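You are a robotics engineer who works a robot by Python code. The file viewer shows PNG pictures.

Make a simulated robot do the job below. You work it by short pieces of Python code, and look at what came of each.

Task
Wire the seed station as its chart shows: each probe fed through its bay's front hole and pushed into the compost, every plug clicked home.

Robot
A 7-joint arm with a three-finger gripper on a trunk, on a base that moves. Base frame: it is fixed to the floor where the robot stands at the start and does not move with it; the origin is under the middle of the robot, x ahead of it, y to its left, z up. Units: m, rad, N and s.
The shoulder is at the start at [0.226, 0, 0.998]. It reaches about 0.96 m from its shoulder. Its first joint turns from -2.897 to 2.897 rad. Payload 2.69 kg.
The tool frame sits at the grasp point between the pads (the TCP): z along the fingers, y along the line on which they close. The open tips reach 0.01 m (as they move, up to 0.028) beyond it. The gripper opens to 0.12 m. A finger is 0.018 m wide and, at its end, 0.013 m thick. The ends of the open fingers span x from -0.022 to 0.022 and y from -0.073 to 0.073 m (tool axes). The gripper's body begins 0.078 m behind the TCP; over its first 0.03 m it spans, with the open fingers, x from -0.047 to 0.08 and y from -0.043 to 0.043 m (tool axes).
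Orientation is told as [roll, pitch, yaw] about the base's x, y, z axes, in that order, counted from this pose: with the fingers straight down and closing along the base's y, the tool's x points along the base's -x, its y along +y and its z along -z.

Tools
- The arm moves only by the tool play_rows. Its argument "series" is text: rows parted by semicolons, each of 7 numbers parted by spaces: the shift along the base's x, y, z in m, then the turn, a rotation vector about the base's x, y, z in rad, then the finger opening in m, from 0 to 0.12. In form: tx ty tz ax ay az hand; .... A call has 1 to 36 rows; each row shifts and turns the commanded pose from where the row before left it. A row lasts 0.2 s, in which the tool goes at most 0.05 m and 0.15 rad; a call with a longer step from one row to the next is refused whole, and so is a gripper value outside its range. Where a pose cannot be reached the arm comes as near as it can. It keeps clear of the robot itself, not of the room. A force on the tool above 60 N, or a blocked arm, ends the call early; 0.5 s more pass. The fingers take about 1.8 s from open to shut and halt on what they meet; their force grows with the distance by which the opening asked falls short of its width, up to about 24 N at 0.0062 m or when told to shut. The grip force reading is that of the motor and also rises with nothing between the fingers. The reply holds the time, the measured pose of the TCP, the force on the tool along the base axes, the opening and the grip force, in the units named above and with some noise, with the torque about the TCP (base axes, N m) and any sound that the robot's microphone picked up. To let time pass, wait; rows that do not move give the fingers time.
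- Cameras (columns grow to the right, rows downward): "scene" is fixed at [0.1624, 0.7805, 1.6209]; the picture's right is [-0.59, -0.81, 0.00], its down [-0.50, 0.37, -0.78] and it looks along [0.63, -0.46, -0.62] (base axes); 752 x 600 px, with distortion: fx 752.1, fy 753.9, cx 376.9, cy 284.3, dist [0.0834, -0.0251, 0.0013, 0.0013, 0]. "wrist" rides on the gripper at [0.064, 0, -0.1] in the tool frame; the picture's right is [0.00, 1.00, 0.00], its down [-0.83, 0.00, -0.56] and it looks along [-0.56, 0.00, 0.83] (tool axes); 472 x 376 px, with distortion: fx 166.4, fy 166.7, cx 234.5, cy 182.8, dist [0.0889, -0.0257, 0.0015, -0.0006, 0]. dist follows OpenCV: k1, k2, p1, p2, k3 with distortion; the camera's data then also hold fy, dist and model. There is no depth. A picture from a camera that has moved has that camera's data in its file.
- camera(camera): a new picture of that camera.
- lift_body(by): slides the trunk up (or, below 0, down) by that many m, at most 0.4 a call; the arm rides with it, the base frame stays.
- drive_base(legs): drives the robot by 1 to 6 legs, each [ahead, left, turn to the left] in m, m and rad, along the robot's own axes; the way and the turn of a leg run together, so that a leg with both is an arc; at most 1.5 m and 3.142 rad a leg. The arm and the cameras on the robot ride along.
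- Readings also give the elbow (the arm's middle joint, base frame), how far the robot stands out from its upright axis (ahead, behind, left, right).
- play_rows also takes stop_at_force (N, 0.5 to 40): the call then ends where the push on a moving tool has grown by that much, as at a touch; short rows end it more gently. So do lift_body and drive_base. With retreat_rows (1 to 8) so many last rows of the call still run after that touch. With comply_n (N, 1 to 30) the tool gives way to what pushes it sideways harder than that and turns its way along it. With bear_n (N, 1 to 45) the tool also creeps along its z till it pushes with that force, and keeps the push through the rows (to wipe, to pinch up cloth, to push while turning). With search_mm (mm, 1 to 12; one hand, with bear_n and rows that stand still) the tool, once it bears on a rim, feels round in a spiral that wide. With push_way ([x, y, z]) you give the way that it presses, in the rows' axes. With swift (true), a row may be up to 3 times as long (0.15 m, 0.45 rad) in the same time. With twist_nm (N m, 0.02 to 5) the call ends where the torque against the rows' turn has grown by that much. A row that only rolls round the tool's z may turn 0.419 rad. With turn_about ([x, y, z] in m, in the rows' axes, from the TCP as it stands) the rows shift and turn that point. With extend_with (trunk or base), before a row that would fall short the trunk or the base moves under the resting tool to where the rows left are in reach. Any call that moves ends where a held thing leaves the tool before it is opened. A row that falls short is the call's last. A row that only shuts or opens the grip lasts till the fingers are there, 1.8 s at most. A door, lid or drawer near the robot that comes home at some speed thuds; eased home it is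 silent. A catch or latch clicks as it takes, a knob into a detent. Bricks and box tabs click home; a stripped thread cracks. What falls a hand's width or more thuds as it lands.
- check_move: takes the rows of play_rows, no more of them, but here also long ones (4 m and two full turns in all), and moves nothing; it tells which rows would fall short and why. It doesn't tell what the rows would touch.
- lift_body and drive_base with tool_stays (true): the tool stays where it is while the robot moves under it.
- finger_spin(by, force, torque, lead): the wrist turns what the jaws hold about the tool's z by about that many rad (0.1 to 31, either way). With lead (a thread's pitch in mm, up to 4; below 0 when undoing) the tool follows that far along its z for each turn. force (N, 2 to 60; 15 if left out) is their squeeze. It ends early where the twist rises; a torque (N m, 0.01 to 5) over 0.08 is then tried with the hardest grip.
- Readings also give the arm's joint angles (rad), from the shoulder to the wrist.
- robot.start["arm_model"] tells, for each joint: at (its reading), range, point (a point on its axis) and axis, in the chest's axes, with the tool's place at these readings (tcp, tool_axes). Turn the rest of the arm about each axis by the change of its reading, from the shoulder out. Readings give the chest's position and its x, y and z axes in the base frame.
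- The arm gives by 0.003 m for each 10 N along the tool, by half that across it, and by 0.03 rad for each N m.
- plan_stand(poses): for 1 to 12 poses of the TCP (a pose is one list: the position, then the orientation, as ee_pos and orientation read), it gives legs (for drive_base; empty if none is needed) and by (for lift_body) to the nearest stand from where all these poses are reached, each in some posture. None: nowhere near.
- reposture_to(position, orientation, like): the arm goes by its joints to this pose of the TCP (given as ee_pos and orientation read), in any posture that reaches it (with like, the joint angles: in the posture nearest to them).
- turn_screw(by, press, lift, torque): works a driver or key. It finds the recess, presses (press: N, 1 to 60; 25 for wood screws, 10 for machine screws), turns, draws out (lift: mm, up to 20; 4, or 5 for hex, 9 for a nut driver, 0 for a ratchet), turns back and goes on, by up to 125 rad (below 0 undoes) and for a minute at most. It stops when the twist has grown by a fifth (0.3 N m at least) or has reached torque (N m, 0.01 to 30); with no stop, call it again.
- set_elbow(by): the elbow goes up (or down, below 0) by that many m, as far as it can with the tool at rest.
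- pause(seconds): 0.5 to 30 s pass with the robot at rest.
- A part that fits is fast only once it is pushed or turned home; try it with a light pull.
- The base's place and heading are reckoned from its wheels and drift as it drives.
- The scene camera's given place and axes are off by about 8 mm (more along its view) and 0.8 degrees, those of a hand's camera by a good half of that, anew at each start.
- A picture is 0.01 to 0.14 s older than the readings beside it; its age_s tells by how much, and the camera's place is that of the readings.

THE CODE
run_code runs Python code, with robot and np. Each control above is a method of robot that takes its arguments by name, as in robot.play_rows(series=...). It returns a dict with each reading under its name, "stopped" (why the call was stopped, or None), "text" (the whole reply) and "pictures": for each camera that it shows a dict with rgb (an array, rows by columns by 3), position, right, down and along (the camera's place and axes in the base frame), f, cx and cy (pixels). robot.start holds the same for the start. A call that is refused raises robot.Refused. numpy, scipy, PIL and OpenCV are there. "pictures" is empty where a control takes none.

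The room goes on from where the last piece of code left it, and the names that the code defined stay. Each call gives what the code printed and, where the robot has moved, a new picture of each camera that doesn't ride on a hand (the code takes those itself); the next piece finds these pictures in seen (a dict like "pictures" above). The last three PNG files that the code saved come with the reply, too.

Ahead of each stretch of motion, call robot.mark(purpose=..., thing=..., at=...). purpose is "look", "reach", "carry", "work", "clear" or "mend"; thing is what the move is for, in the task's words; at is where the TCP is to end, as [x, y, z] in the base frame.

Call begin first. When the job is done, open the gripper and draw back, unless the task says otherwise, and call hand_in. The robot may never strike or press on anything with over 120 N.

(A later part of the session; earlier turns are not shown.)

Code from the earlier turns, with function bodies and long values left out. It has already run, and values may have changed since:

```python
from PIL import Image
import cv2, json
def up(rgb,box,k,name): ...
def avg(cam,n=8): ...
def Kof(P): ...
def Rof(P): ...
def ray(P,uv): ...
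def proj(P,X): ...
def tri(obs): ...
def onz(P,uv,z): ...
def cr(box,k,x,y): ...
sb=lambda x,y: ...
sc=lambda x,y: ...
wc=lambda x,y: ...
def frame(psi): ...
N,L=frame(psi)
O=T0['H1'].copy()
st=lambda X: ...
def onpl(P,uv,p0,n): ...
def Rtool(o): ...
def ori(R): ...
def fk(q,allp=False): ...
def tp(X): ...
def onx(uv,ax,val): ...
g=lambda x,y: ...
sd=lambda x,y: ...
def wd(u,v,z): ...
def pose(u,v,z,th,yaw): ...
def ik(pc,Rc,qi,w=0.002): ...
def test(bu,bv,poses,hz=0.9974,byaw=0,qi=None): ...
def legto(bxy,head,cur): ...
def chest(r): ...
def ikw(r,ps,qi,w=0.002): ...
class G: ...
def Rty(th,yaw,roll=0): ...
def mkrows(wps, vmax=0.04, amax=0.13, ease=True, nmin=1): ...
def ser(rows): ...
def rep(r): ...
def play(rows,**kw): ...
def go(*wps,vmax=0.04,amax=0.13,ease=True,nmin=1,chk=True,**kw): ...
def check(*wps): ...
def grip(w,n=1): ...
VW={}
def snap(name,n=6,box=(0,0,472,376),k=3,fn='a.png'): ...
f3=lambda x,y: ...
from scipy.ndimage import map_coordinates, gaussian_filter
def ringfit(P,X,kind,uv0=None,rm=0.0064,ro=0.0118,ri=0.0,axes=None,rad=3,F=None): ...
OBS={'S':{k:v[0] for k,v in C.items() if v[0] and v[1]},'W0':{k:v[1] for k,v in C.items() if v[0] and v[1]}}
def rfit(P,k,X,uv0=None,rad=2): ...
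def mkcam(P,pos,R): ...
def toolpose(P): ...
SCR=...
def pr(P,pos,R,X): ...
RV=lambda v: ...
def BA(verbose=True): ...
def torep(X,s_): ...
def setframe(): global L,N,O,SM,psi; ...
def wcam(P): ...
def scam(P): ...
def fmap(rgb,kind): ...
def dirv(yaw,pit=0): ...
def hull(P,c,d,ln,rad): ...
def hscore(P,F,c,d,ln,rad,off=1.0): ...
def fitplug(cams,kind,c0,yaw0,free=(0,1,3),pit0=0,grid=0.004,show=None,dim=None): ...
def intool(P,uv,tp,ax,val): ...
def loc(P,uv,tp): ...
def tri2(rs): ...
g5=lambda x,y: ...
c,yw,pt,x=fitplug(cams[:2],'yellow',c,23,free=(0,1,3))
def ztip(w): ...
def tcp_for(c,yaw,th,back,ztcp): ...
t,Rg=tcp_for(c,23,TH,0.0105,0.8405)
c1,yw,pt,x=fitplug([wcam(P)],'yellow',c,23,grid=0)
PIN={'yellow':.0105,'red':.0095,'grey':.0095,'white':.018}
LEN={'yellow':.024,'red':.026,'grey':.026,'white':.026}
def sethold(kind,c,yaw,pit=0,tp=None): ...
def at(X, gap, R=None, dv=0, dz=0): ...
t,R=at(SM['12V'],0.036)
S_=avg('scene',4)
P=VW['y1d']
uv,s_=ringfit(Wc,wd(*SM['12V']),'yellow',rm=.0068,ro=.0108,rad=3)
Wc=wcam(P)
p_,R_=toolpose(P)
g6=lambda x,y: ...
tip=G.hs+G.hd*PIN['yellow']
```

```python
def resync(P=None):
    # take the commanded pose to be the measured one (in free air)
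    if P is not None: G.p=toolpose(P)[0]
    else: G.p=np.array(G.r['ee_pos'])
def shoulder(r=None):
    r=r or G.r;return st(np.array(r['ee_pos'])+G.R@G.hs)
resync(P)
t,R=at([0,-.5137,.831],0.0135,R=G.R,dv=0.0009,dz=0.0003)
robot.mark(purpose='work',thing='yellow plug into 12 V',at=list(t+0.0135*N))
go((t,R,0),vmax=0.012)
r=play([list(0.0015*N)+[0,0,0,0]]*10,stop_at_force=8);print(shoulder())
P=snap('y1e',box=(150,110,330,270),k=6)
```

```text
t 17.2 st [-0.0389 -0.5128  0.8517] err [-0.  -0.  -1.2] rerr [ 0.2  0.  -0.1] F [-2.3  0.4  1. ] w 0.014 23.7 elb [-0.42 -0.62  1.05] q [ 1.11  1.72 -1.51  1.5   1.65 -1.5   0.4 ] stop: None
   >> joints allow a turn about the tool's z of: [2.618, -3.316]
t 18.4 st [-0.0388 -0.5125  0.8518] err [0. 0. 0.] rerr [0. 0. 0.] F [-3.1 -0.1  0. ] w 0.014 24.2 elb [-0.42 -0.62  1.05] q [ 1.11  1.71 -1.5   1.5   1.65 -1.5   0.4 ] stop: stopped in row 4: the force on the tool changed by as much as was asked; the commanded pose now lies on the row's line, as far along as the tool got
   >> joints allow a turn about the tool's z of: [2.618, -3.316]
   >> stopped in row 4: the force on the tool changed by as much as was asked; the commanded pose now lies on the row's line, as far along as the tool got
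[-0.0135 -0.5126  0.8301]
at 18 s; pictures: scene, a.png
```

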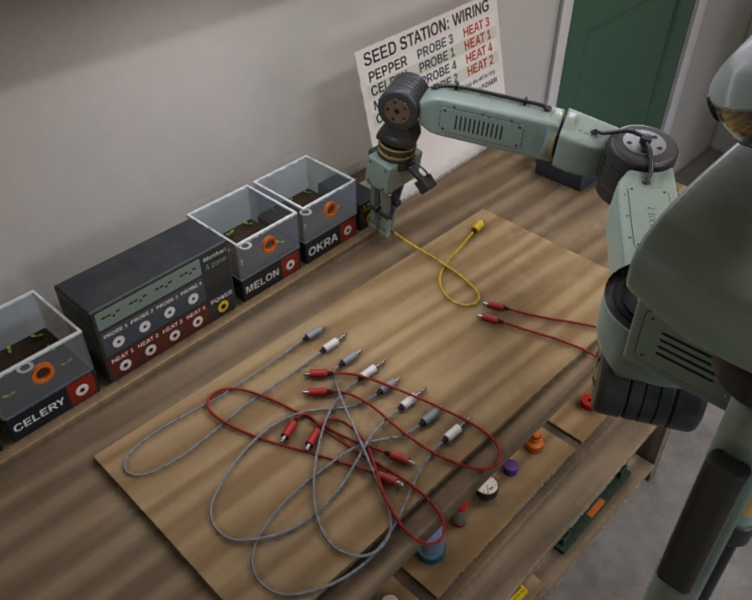

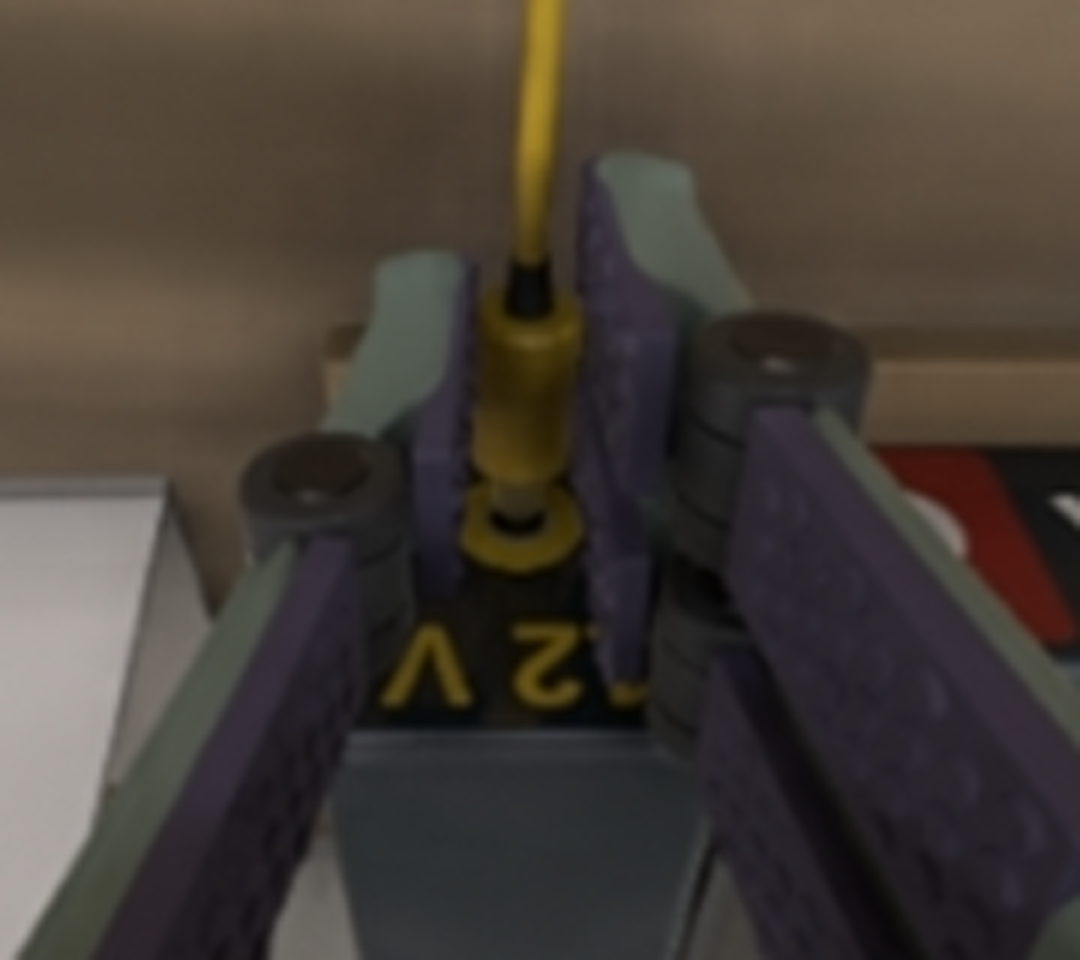

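```python
Pe=VW['y1e'];Pe['stand']=1;We=wcam(Pe);Wd_=wcam(VW['y1d'])
im=cv2.resize(np.ascontiguousarray(Pe['rgb'][170:215,215:260]),None,fx=20,fy=20,interpolation=cv2.INTER_LANCZOS4);im=(255*(im/255.)**0.6).astype(np.uint8)
im2=cv2.resize(np.ascontiguousarray(VW['y1d']['rgb'][180:225,215:260]),None,fx=20,fy=20,interpolation=cv2.INTER_LANCZOS4);im2=(255*(im2/255.)**0.6).astype(np.uint8)
Image.fromarray(np.hstack([im,im2])).save('a.png')
for nm,a,b in (('topL',g6(355,735),g6(368,817)),('topR',g6(648,733),g6(700,817)),('hole',g6(520,518),OBS['y1d']['12V'])):
    X,e=tri([(We,a),(Wd_,b)]);print(nm,st(X),e)
p_,R_=toolpose(Pe);print(st(p_),st(p_+R_@G.hs))
for u in (0,-.001,-.002,-.003): print(u,st(onpl(We,g6(520,518),O+u*N,N)),st(onpl(Wd_,OBS['y1d']['12V'],O+u*N,N)))
```

```text
topL [ 0.0049 -0.5376  0.8656] [1.1, 1.1]
topR [-0.0415 -0.502   0.8915] [3.5, 3.5]
hole [-0.0032 -0.514   0.8336] [0.2, 0.2]
[-0.0391 -0.5136  0.852 ] [-0.0138 -0.5137  0.8303]
0 [-0.     -0.5141  0.8305] [ 0.     -0.5137  0.831 ]
-0.001 [-0.001  -0.5141  0.8315] [-0.001  -0.5137  0.8318]
-0.002 [-0.002  -0.5141  0.8324] [-0.002  -0.5138  0.8326]
-0.003 [-0.003  -0.5142  0.8334] [-0.003  -0.5138  0.8334]
at 18 s; pictures: a.png
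```

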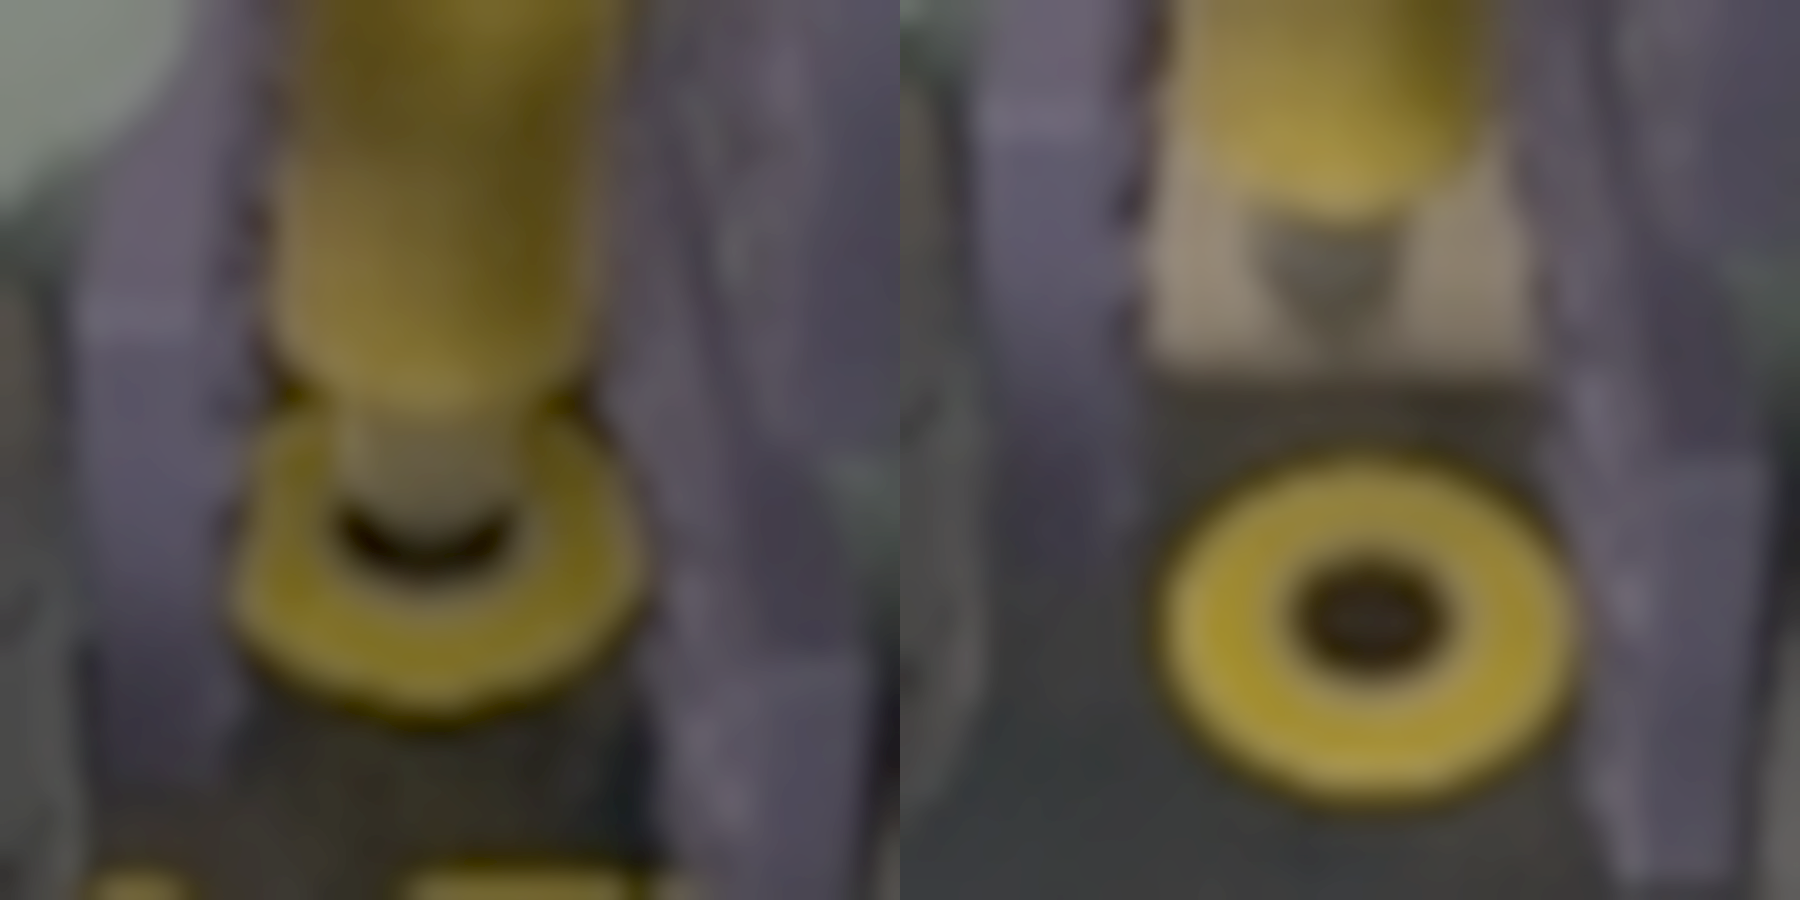

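```python
r=play([list(-0.0005*N+[0,0,.001])+[0,0,0,0],[0,0,.001,0,0,0,0]]);print(shoulder())
r=play([list(0.0015*N)+[0,0,0,0]]*10,stop_at_force=10);print(shoulder(),r['moment'])
P=snap('y1f',box=(200,150,280,230),k=12)
```

```text
t 19.1 st [-0.0391 -0.511   0.8547] err [-0.1  1.5  0.9] rerr [ 0.1 -0.2  0.1] F [-0.4  0.5 -0.3] w 0.014 23.5 elb [-0.42 -0.62  1.05] q [ 1.11  1.72 -1.5   1.5   1.65 -1.5   0.4 ] stop: None
   >> joints allow a turn about the tool's z of: [2.618, -3.316]
[-0.0138 -0.5111  0.833 ]
t 21.2 st [-0.031  -0.5122  0.8547] err [0. 0. 0.] rerr [0. 0. 0.] F [-1.  -0.1  2.2] w 0.014 24.1 elb [-0.41 -0.62  1.05] q [ 1.09  1.71 -1.5   1.47  1.64 -1.51  0.39] stop: stopped in row 8: the force on the tool changed by as much as was asked; the commanded pose now lies on the row's line, as far along as the tool got
   >> joints allow a turn about the tool's z of: [2.618, -3.316]
   >> stopped in row 8: the force on the tool changed by as much as was asked; the commanded pose now lies on the row's line, as far along as the tool got
[-0.0056 -0.5123  0.8331] [-0.02, -0.08, -0.02]
at 21 s; pictures: scene, a.png
```

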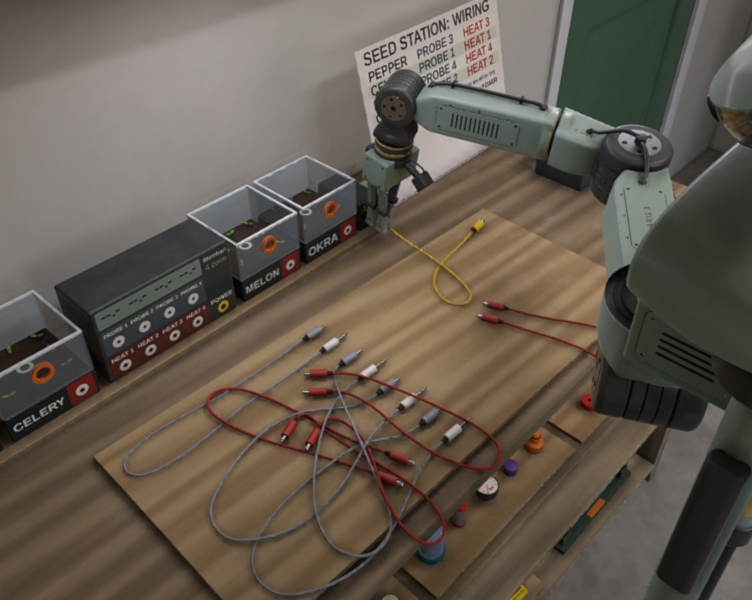

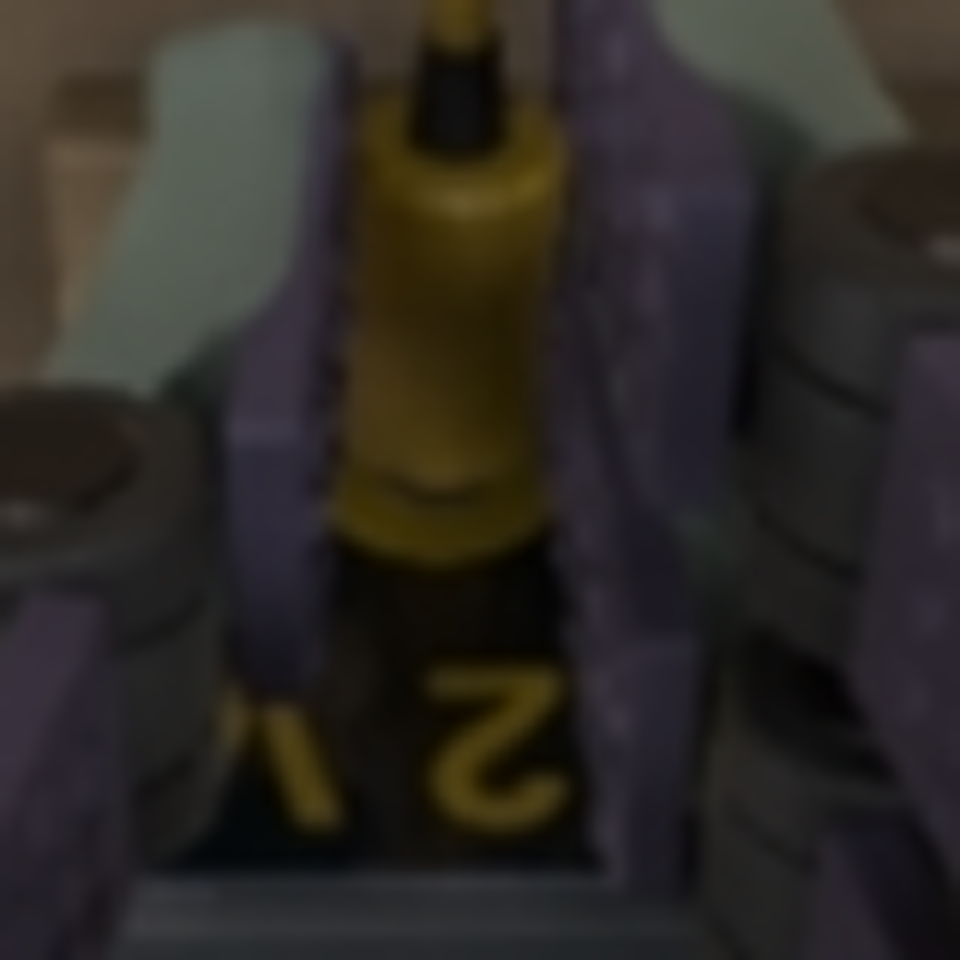

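```python
r=play([list(0.001*N+[0,0,.0002])+[0,0,0,0]]*2+[list(0.001*N)+[0,0,0,0]]*8,stop_at_force=24);print(shoulder(),r['moment'])
P=snap('y1g',box=(200,150,280,230),k=12)
```

```text
t 23.5 st [-0.0259 -0.512   0.8571] err [-4.8 -0.8  2. ] rerr [-0.2  1.4 -0. ] F [-19.3  -0.8   0.3] w 0.014 23.7 elb [-0.4  -0.61  1.05] q [ 1.06  1.71 -1.5   1.42  1.65 -1.53  0.37] stop: None
   >> joints allow a turn about the tool's z of: [2.618, -3.316]
   >> heard: snap
[-0.0004 -0.5121  0.8355] [-0.06, 0.37, 0.07]
at 24 s; pictures: scene, a.png
```

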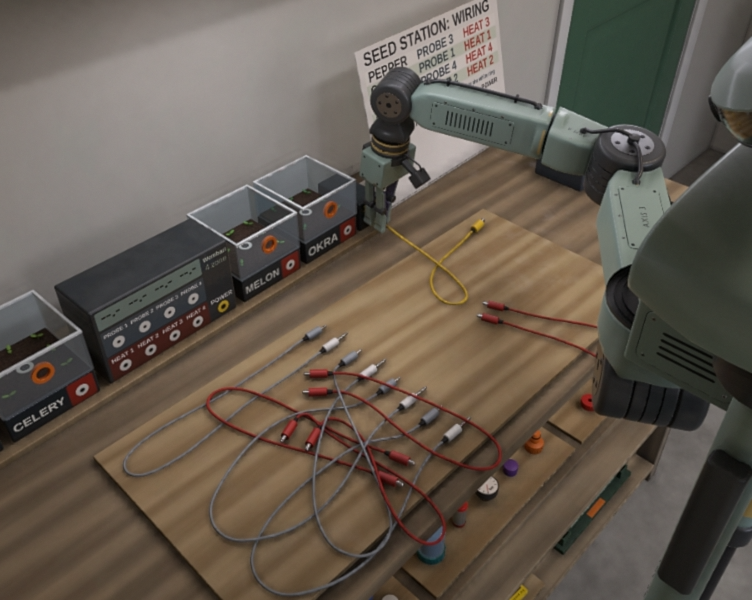

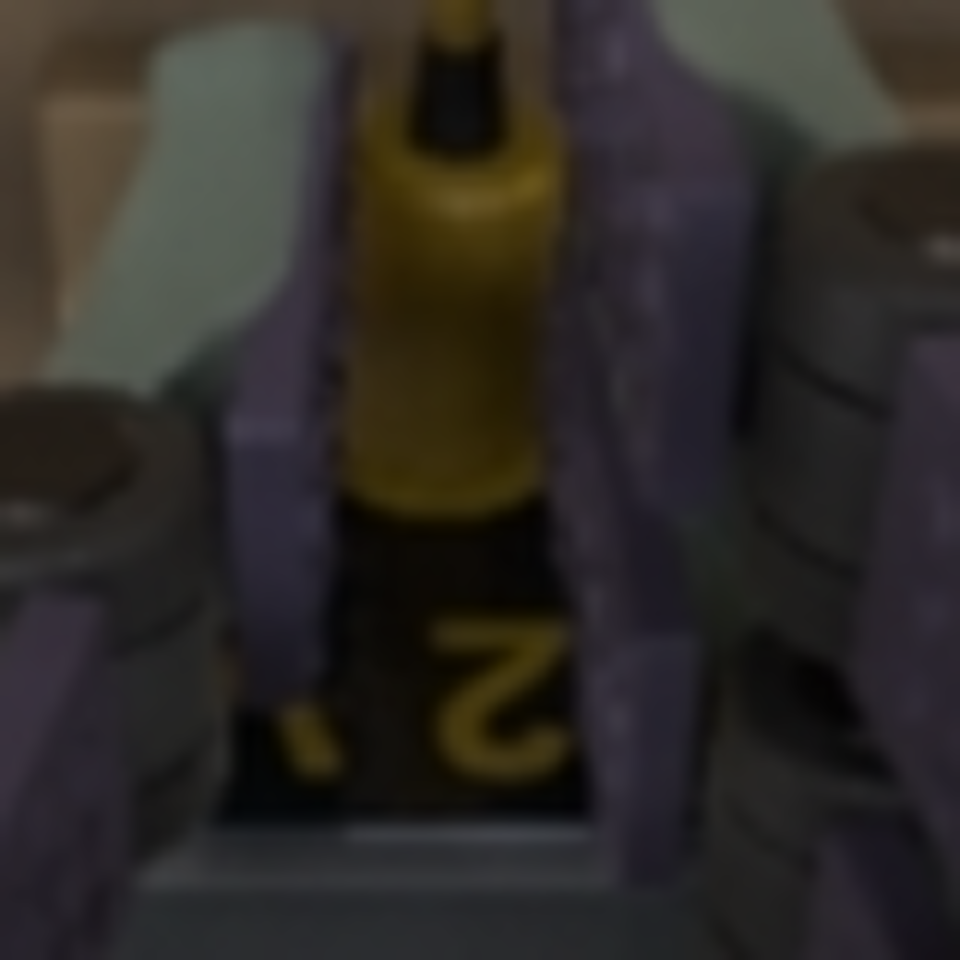

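```python
r=play([list(-0.0028*N)+[0,0,0,0]]*2+[[0]*7]*3);print(shoulder())
P=snap('y1h',box=(200,150,280,230),k=12);S_=avg('scene',6);SC=scam(S_)
c2,yw,pt,x=fitplug([SC],'yellow',onz(SC,(478.5,226.5),.8175),-65,show='b.png')
up(S_['rgb'],(370,190,530,330),6,'c.png')
```

```text
t 24.6 st [-0.0262 -0.5118  0.8566] err [0.3 0.4 1.5] rerr [ 0.   0.4 -0. ] F [-2.3 -1.7  0.6] w 0.014 24.0 elb [-0.41 -0.61  1.05] q [ 1.07  1.71 -1.5   1.44  1.64 -1.52  0.38] stop: None
   >> mean force: [-3.0, -0.98, 0.16]
   >> joints allow a turn about the tool's z of: [2.618, -3.316]
[-0.0008 -0.5119  0.835 ]
fit yellow [-149.6 -645.2  817.5  -70.4    0.    23.5    7. ] score 30.4
at 25 s; pictures: scene, a.png, b.png, c.png
```

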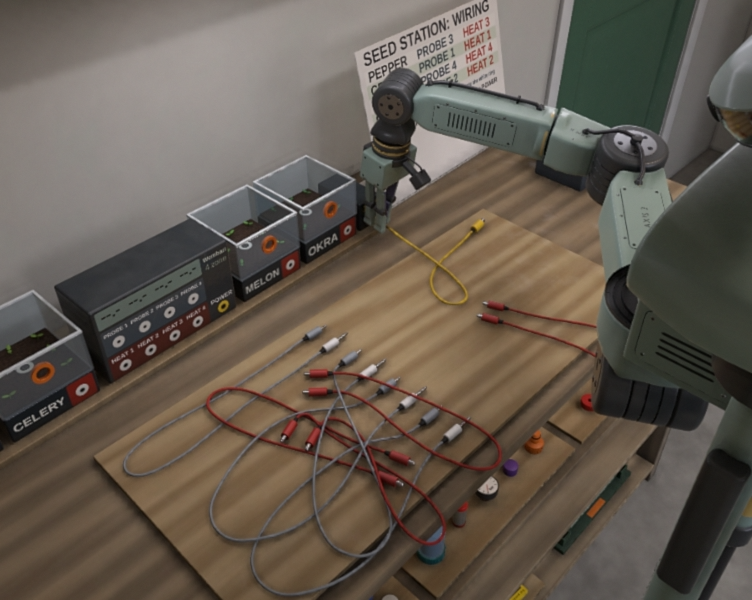

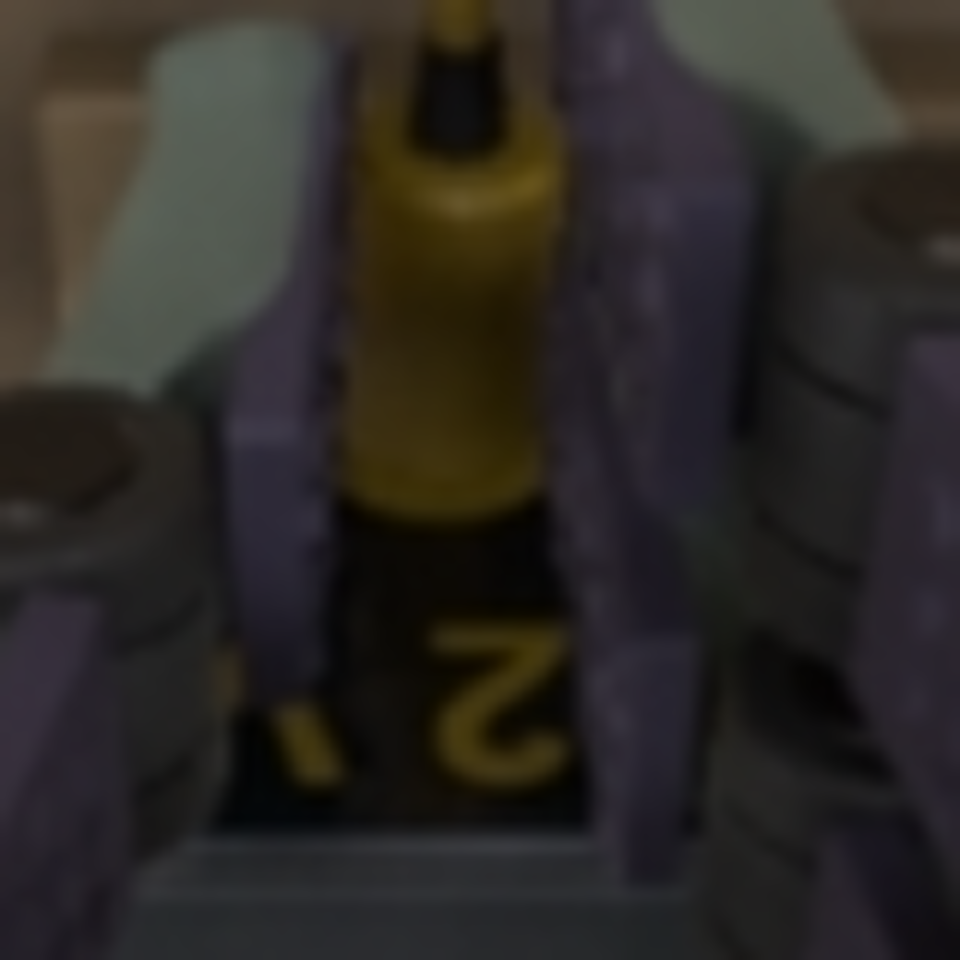

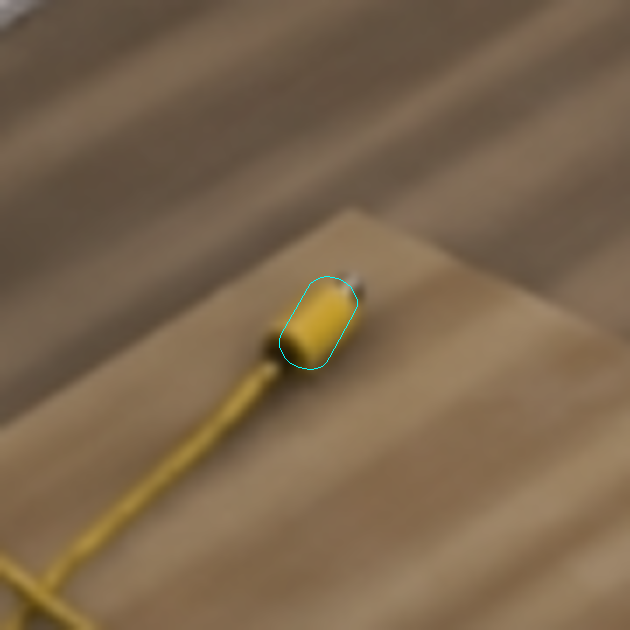

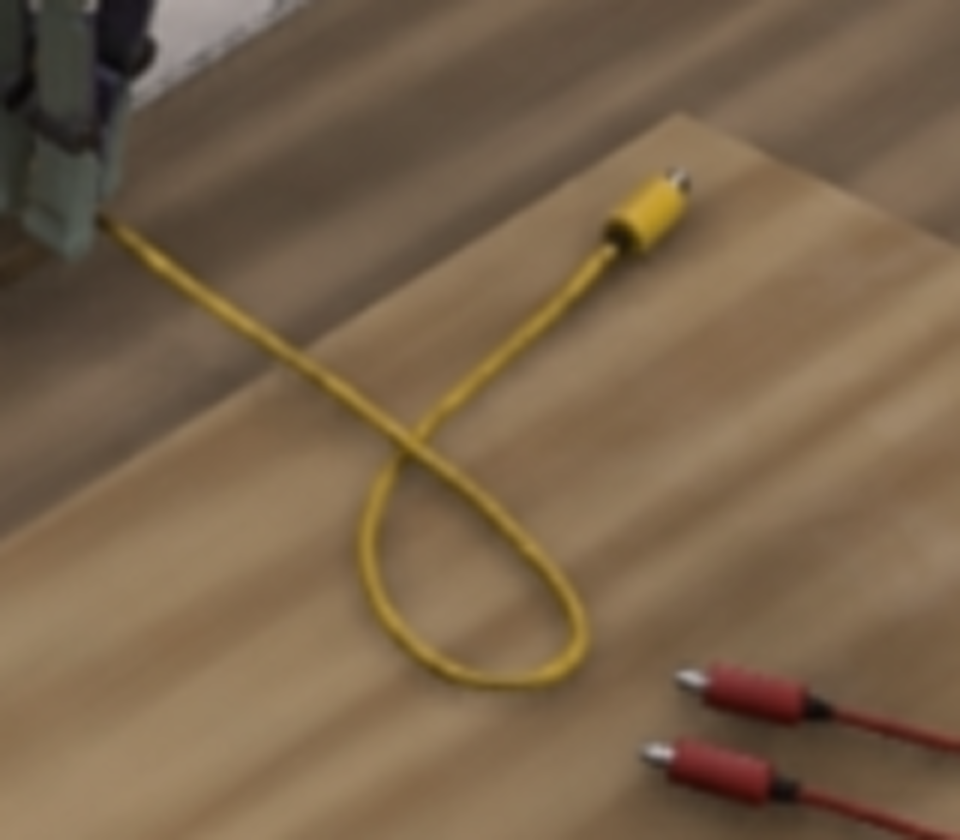

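```python
def rowsN(d,n,w=0): return [list(d*N)+[0,0,0,w]]*n
r=play(rowsN(-.002,1)+[[0]*7]*3);print(shoulder())
ok=np.dot(r['contact_force'],N)>0.8
print('holds',ok)
def hover(c,yaw,th=9,back=0.0105,h=0.036):
    t,R=tcp_for(c,yaw,th,back,0.8392);return t+[0,0,h],R
if ok:
    robot.mark(purpose='clear',thing='yellow plug in 12 V',at=list(G.p+[0,0,.03]-0.012*N))
    play([list(0.0008*N)+[0,0,0,0.02],[0,0,0,0,0,0,0.028]])
    t,R=hover(c2,-72)
    robot.mark(purpose='reach',thing='second yellow plug',at=list(t))
    go((G.p+[0,0,.028]-0.008*N,None,.028),(G.p+[0,0,.04]-0.06*N-0.04*L,Rty(9,-30),.028),(t,R,.028))
    P=snap('y2a',fn='a.png');P['stand']=1
    c2,yw,pt,x=fitplug([wcam(P)],'yellow',c2,-72,show='b.png')
```

```text
t 25.5 st [-0.0261 -0.5127  0.8561] err [2.5 0.  1. ] rerr [ 0.   0.2 -0.1] F [ 3.6 -1.7 -1.2] w 0.014 24.0 elb [-0.41 -0.62  1.05] q [ 1.08  1.71 -1.49  1.45  1.64 -1.51  0.38] stop: None
   >> mean force: [2.97, 0.24, -0.81]
   >> joints allow a turn about the tool's z of: [2.618, -3.316]
[-0.0007 -0.5128  0.8345]
holds True
t 26.5 st [-0.0265 -0.5115  0.855 ] err [ 1.2  1.  -0.1] rerr [ 0.   0.1 -0.1] F [ 0.6  0.8 -1.1] w 0.028 0.1 elb [-0.41 -0.62  1.05] q [ 1.08  1.7  -1.5   1.46  1.64 -1.51  0.39] stop: None
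   >> joints allow a turn about the tool's z of: [2.618, -3.316]
t 29.3 st [-0.1528 -0.6313  0.8764] err [1.  0.9 1.2] rerr [ 0.2  0.1 -0.2] F [-0.2  0.1  1.2] w 0.028 0.1 elb [-0.52 -0.65  1.09] q [ 1.41  1.82 -1.52  1.66  1.67 -1.59  1.51] stop: None
   >> joints allow a turn about the tool's z of: [1.396, -4.363]
fit yellow [-148.4 -643.6  817.5  -81.9    0.    23.5    7. ] score 33.1
at 29 s; pictures: scene, a.png, b.png
```

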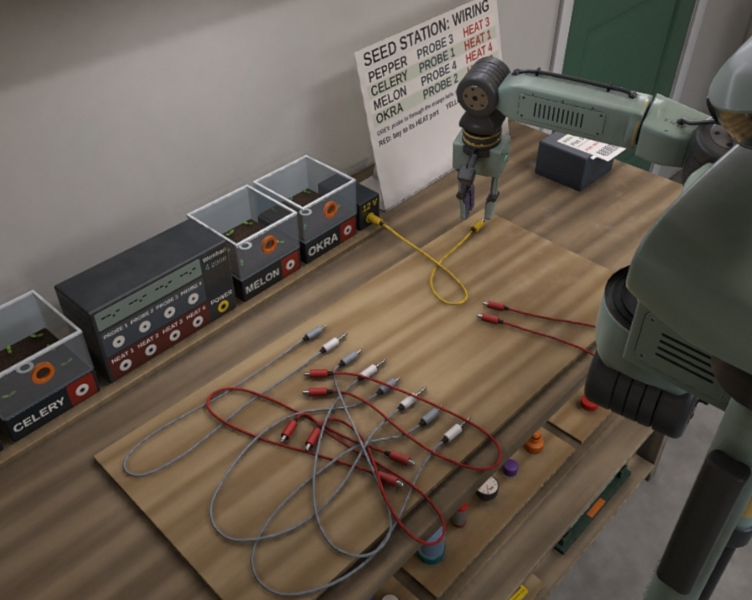

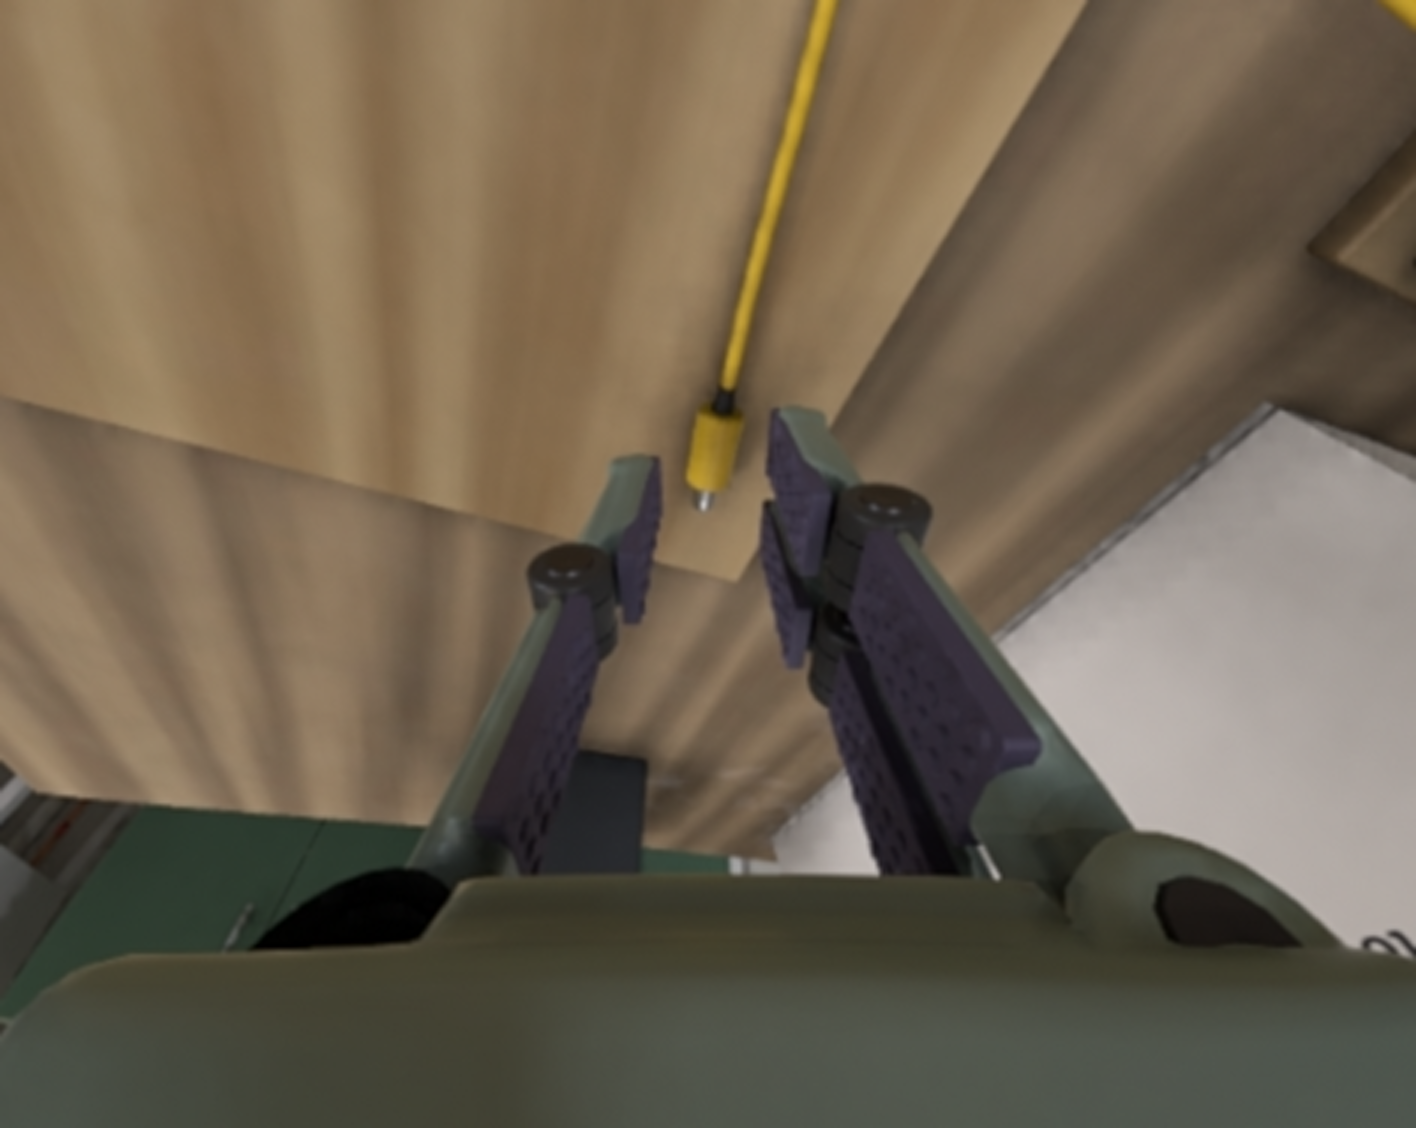

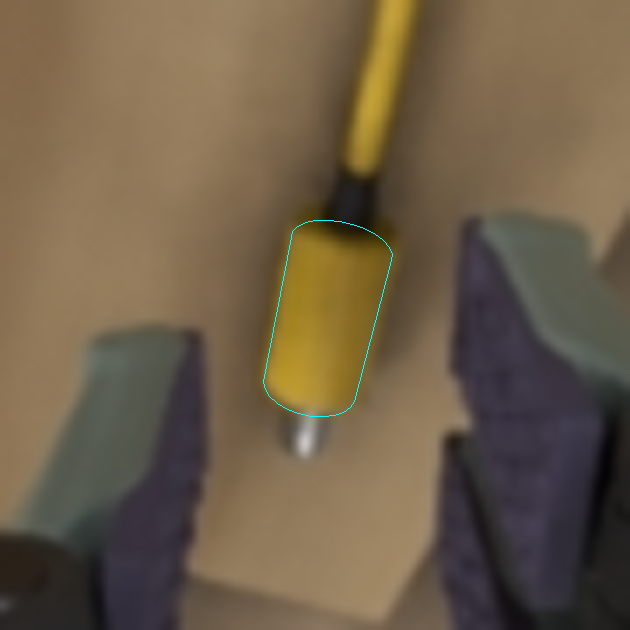

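```python
ZP={'yellow':.8175,'red':.8163,'grey':.8163,'white':.8163}
def sync(P):
    p_,R_=toolpose(P);G.p=(2*p_+G.p)/3;return G.p-p_
def pick(kind,c,yaw,P,th=9,back=None,zg=0.8395,wo=0.026,lift0=0):
    back=back or 0.0225-LEN[kind]/2
    c=np.array(c,float);dp=sync(P);c=c+[dp[0],dp[1],0]
    t,R=tcp_for(c,yaw,th,back,zg)
    robot.mark(purpose='reach',thing=kind+' plug',at=list(t))
    rows=mkrows([(t+[0,0,.016],R,wo+.001),(t+[0,0,.0013],R,wo)],vmax=0.018)
    rows=np.vstack([rows,[0,0,-.0004,0,0,0,.019],[0,0,-.0009,0,0,0,.013],[0,0,0,0,0,0,0]])
    r=play(rows)
    sethold(kind,c,yaw,tp=((np.array(r['ee_pos'])+2*G.p)/3,G.R));return r
r=pick('yellow',c2,-81,P)
P=snap('y2b',box=(200,150,280,230),k=12)
```

```text
t 31.7 st [-0.1516 -0.6296  0.84  ] err [-0.5  0.1  0.5] rerr [-0.1  0.1 -0. ] F [0.3 0.9 2.9] w 0.0154 21.3 elb [-0.51 -0.65  1.08] q [ 1.39  1.79 -1.58  1.67  1.63 -1.55  1.68] stop: None
   >> joints allow a turn about the tool's z of: [1.222, -4.538]
shoulder in tool [-0.0223  0.      0.026 ] dir [-0.9877  0.      0.1564] tilt 9.0
at 32 s; pictures: scene, a.png
```

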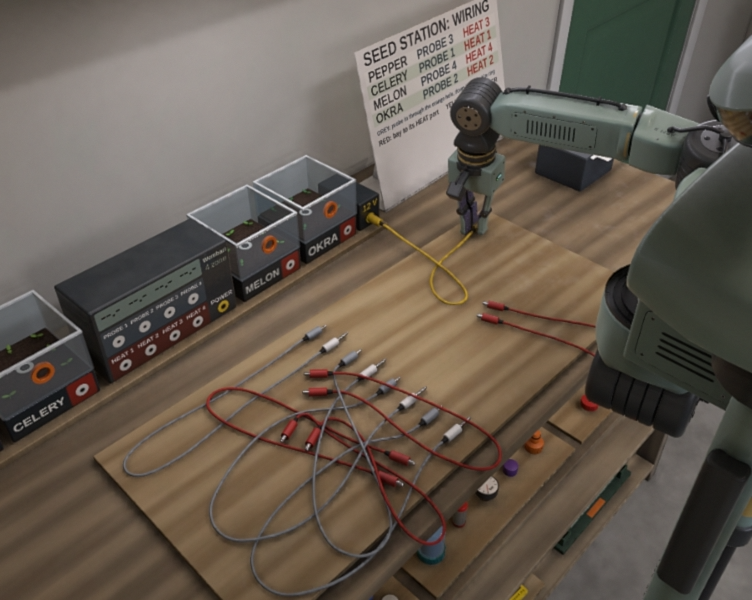

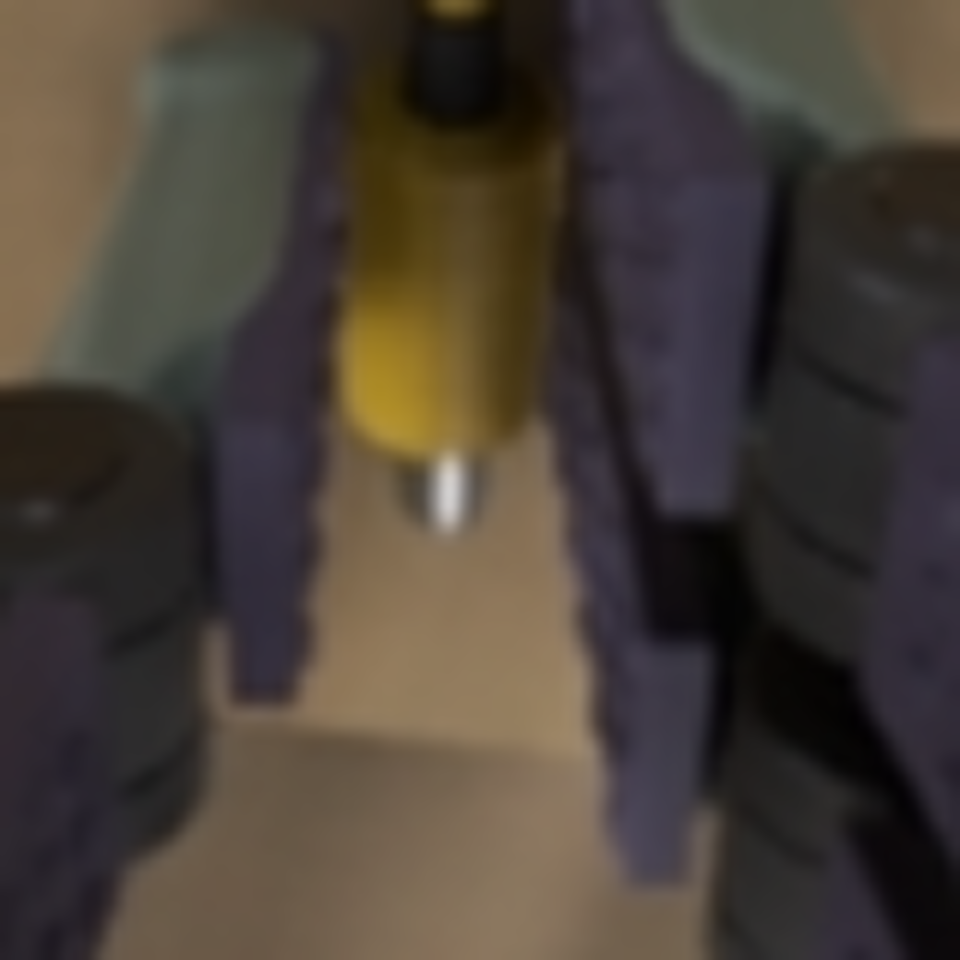

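```python
RAD={'yellow':.0072,'red':.006,'grey':.006,'white':.006}
def frontedge(P,kind,c,d,span=0.007,angs=(-50,-40,-30,-20,20,30,40,50),pr_=False):
    # shift along d of the shoulder from c+d*LEN/2, by the front rim's upper arc
    F=gaussian_filter(fmap(P['rgb'],kind),0.5);s0=c+d*LEN[kind]/2
    v=P['position']-s0;a=v-d*(v@d);a/=np.linalg.norm(a);b=np.cross(d,a);an=np.radians(angs)
    arc=(RAD[kind]-.0002)*(np.outer(np.cos(an),a)+np.outer(np.sin(an),b));ss=np.arange(-span,span,.0002);pf=[]
    for s_ in ss:
        uv=pr(P,P['position'],Rof(P),s0+arc+d*s_);pf.append(map_coordinates(F,[uv[:,1],uv[:,0]],order=3,mode='nearest').mean())
    g=-np.gradient(gaussian_filter(np.array(pf),4));i=np.argmax(g)
    if pr_: print(np.round(pf[::4]))
    return ss[i]
c1=wd(-.1708,-.6856,.8175)
for nm,cc,yy in (('W2',c1,23),('y1a',c1,23),('y1b',c1,23),('y1c',c1,23),('y2a',c2,-81),('y2b',c2,-81)):
    print(nm,round(frontedge(wcam(VW[nm]),'yellow',cc,dirv(yy))*1e3,1))
```

```text
W2 -0.0
y1a -0.8
y1b -1.8
y1c -0.8
y2a -1.0
y2b -2.8
at 32 s; pictures: none, as the robot has not moved
```

```python
ZP={'yellow':.8163,'red':.8151,'grey':.8151,'white':.8151}
def toolcam(P): return mkcam(P,G.mp,G.mR)
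def inhand(P,kind,th=9,clear=0.0,w=None):
    w=w or P['r']['grip_width'];a=np.radians(th);d=np.array([-np.cos(a),0,np.sin(a)])
    g=np.array([0,0,ztip(w)-(RAD[kind]-clear-.022*np.sin(a))/np.cos(a)]);c=g+d*(0.0225-LEN[kind]/2)
    s=frontedge(toolcam(P),kind,c,d);hs=c+d*(LEN[kind]/2+s);print('shoulder in tool',hs,'ahead of G',round(22.5+s*1e3,1))
    return hs,d
inhand(VW['y1c'],'yellow');inhand(VW['y1d'],'yellow');inhand(VW['y2b'],'yellow')
robot.mark(purpose='mend',thing='grip on second yellow plug',at=list(G.p-0.003*dirv(-81)))
d_=-0.0032*dirv(-81)
r=play([[0,0,.0013,0,0,0,.022],list(d_)+[0,0,0,.022],[0,0,-.001,0,0,0,.016],[0,0,0,0,0,0,0]])
P=snap('y2c',box=(200,150,280,230),k=12);G.hs,G.hd=inhand(P,'yellow')
```

```text
shoulder in tool [-0.022   0.      0.0264] ahead of G 22.3
shoulder in tool [-0.022   0.      0.0264] ahead of G 22.3
shoulder in tool [-0.0195  0.      0.0261] ahead of G 19.7
t 32.9 st [-0.1518 -0.627   0.8403] err [-0.1 -0.4  0.5] rerr [-0. -0.  0.] F [-0.3  0.5  1.6] w 0.0154 23.8 elb [-0.51 -0.66  1.08] q [ 1.39  1.79 -1.58  1.68  1.63 -1.56  1.7 ] stop: None
   >> joints allow a turn about the tool's z of: [1.222, -4.712]
shoulder in tool [-0.024   0.      0.0268] ahead of G 24.3
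at 33 s; pictures: scene, a.png
```

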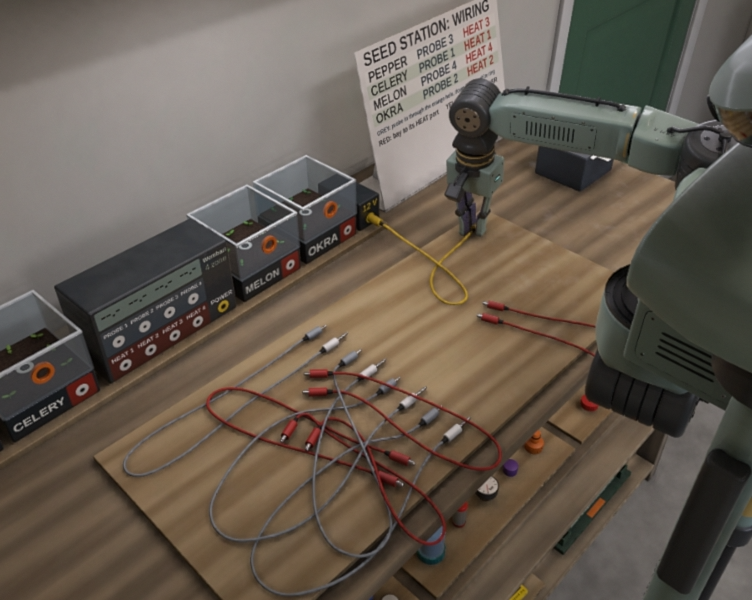

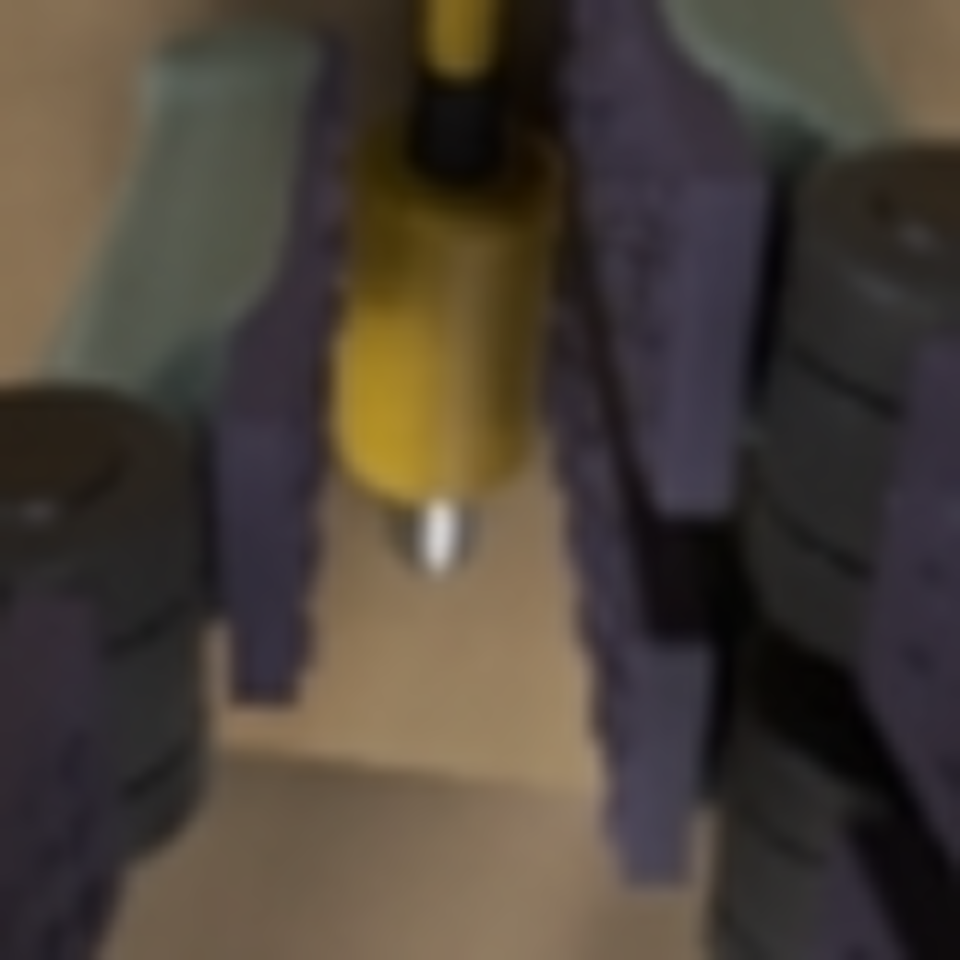

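```python
t,R=at(SM['power'],0.034,dz=0.0005)
robot.mark(purpose='carry',thing='yellow plug to POWER',at=list(t))
go((G.p+[0,0,.04]+0.01*L,None,0),(wd(-.15,-.54,.93),Rty(9,-50),0),(wd(-.12,-.36,.92),Rty(9,-10),0),(wd(-.085,-.23,.88),R,0),(t,R,0),vmax=0.035)
P=snap('y2d',box=(150,110,330,270),k=6);P['stand']=1;S_=avg('scene',4);up(S_['rgb'],(180,170,480,370),4,'b.png')
```

```text
t 37.1 st [-0.0618 -0.1764  0.8518] err [ 0.1 -1.4 -2.4] rerr [-0.1  0.  -0. ] F [-0.6 -0.8  0. ] w 0.0154 23.9 elb [-0.3  -0.48  1.08] q [ 0.58  1.78 -1.55  1.67  1.65 -1.5   1.1 ] stop: None
   >> joints allow a turn about the tool's z of: [1.92, -4.014]
at 37 s; pictures: scene, a.png, b.png
```

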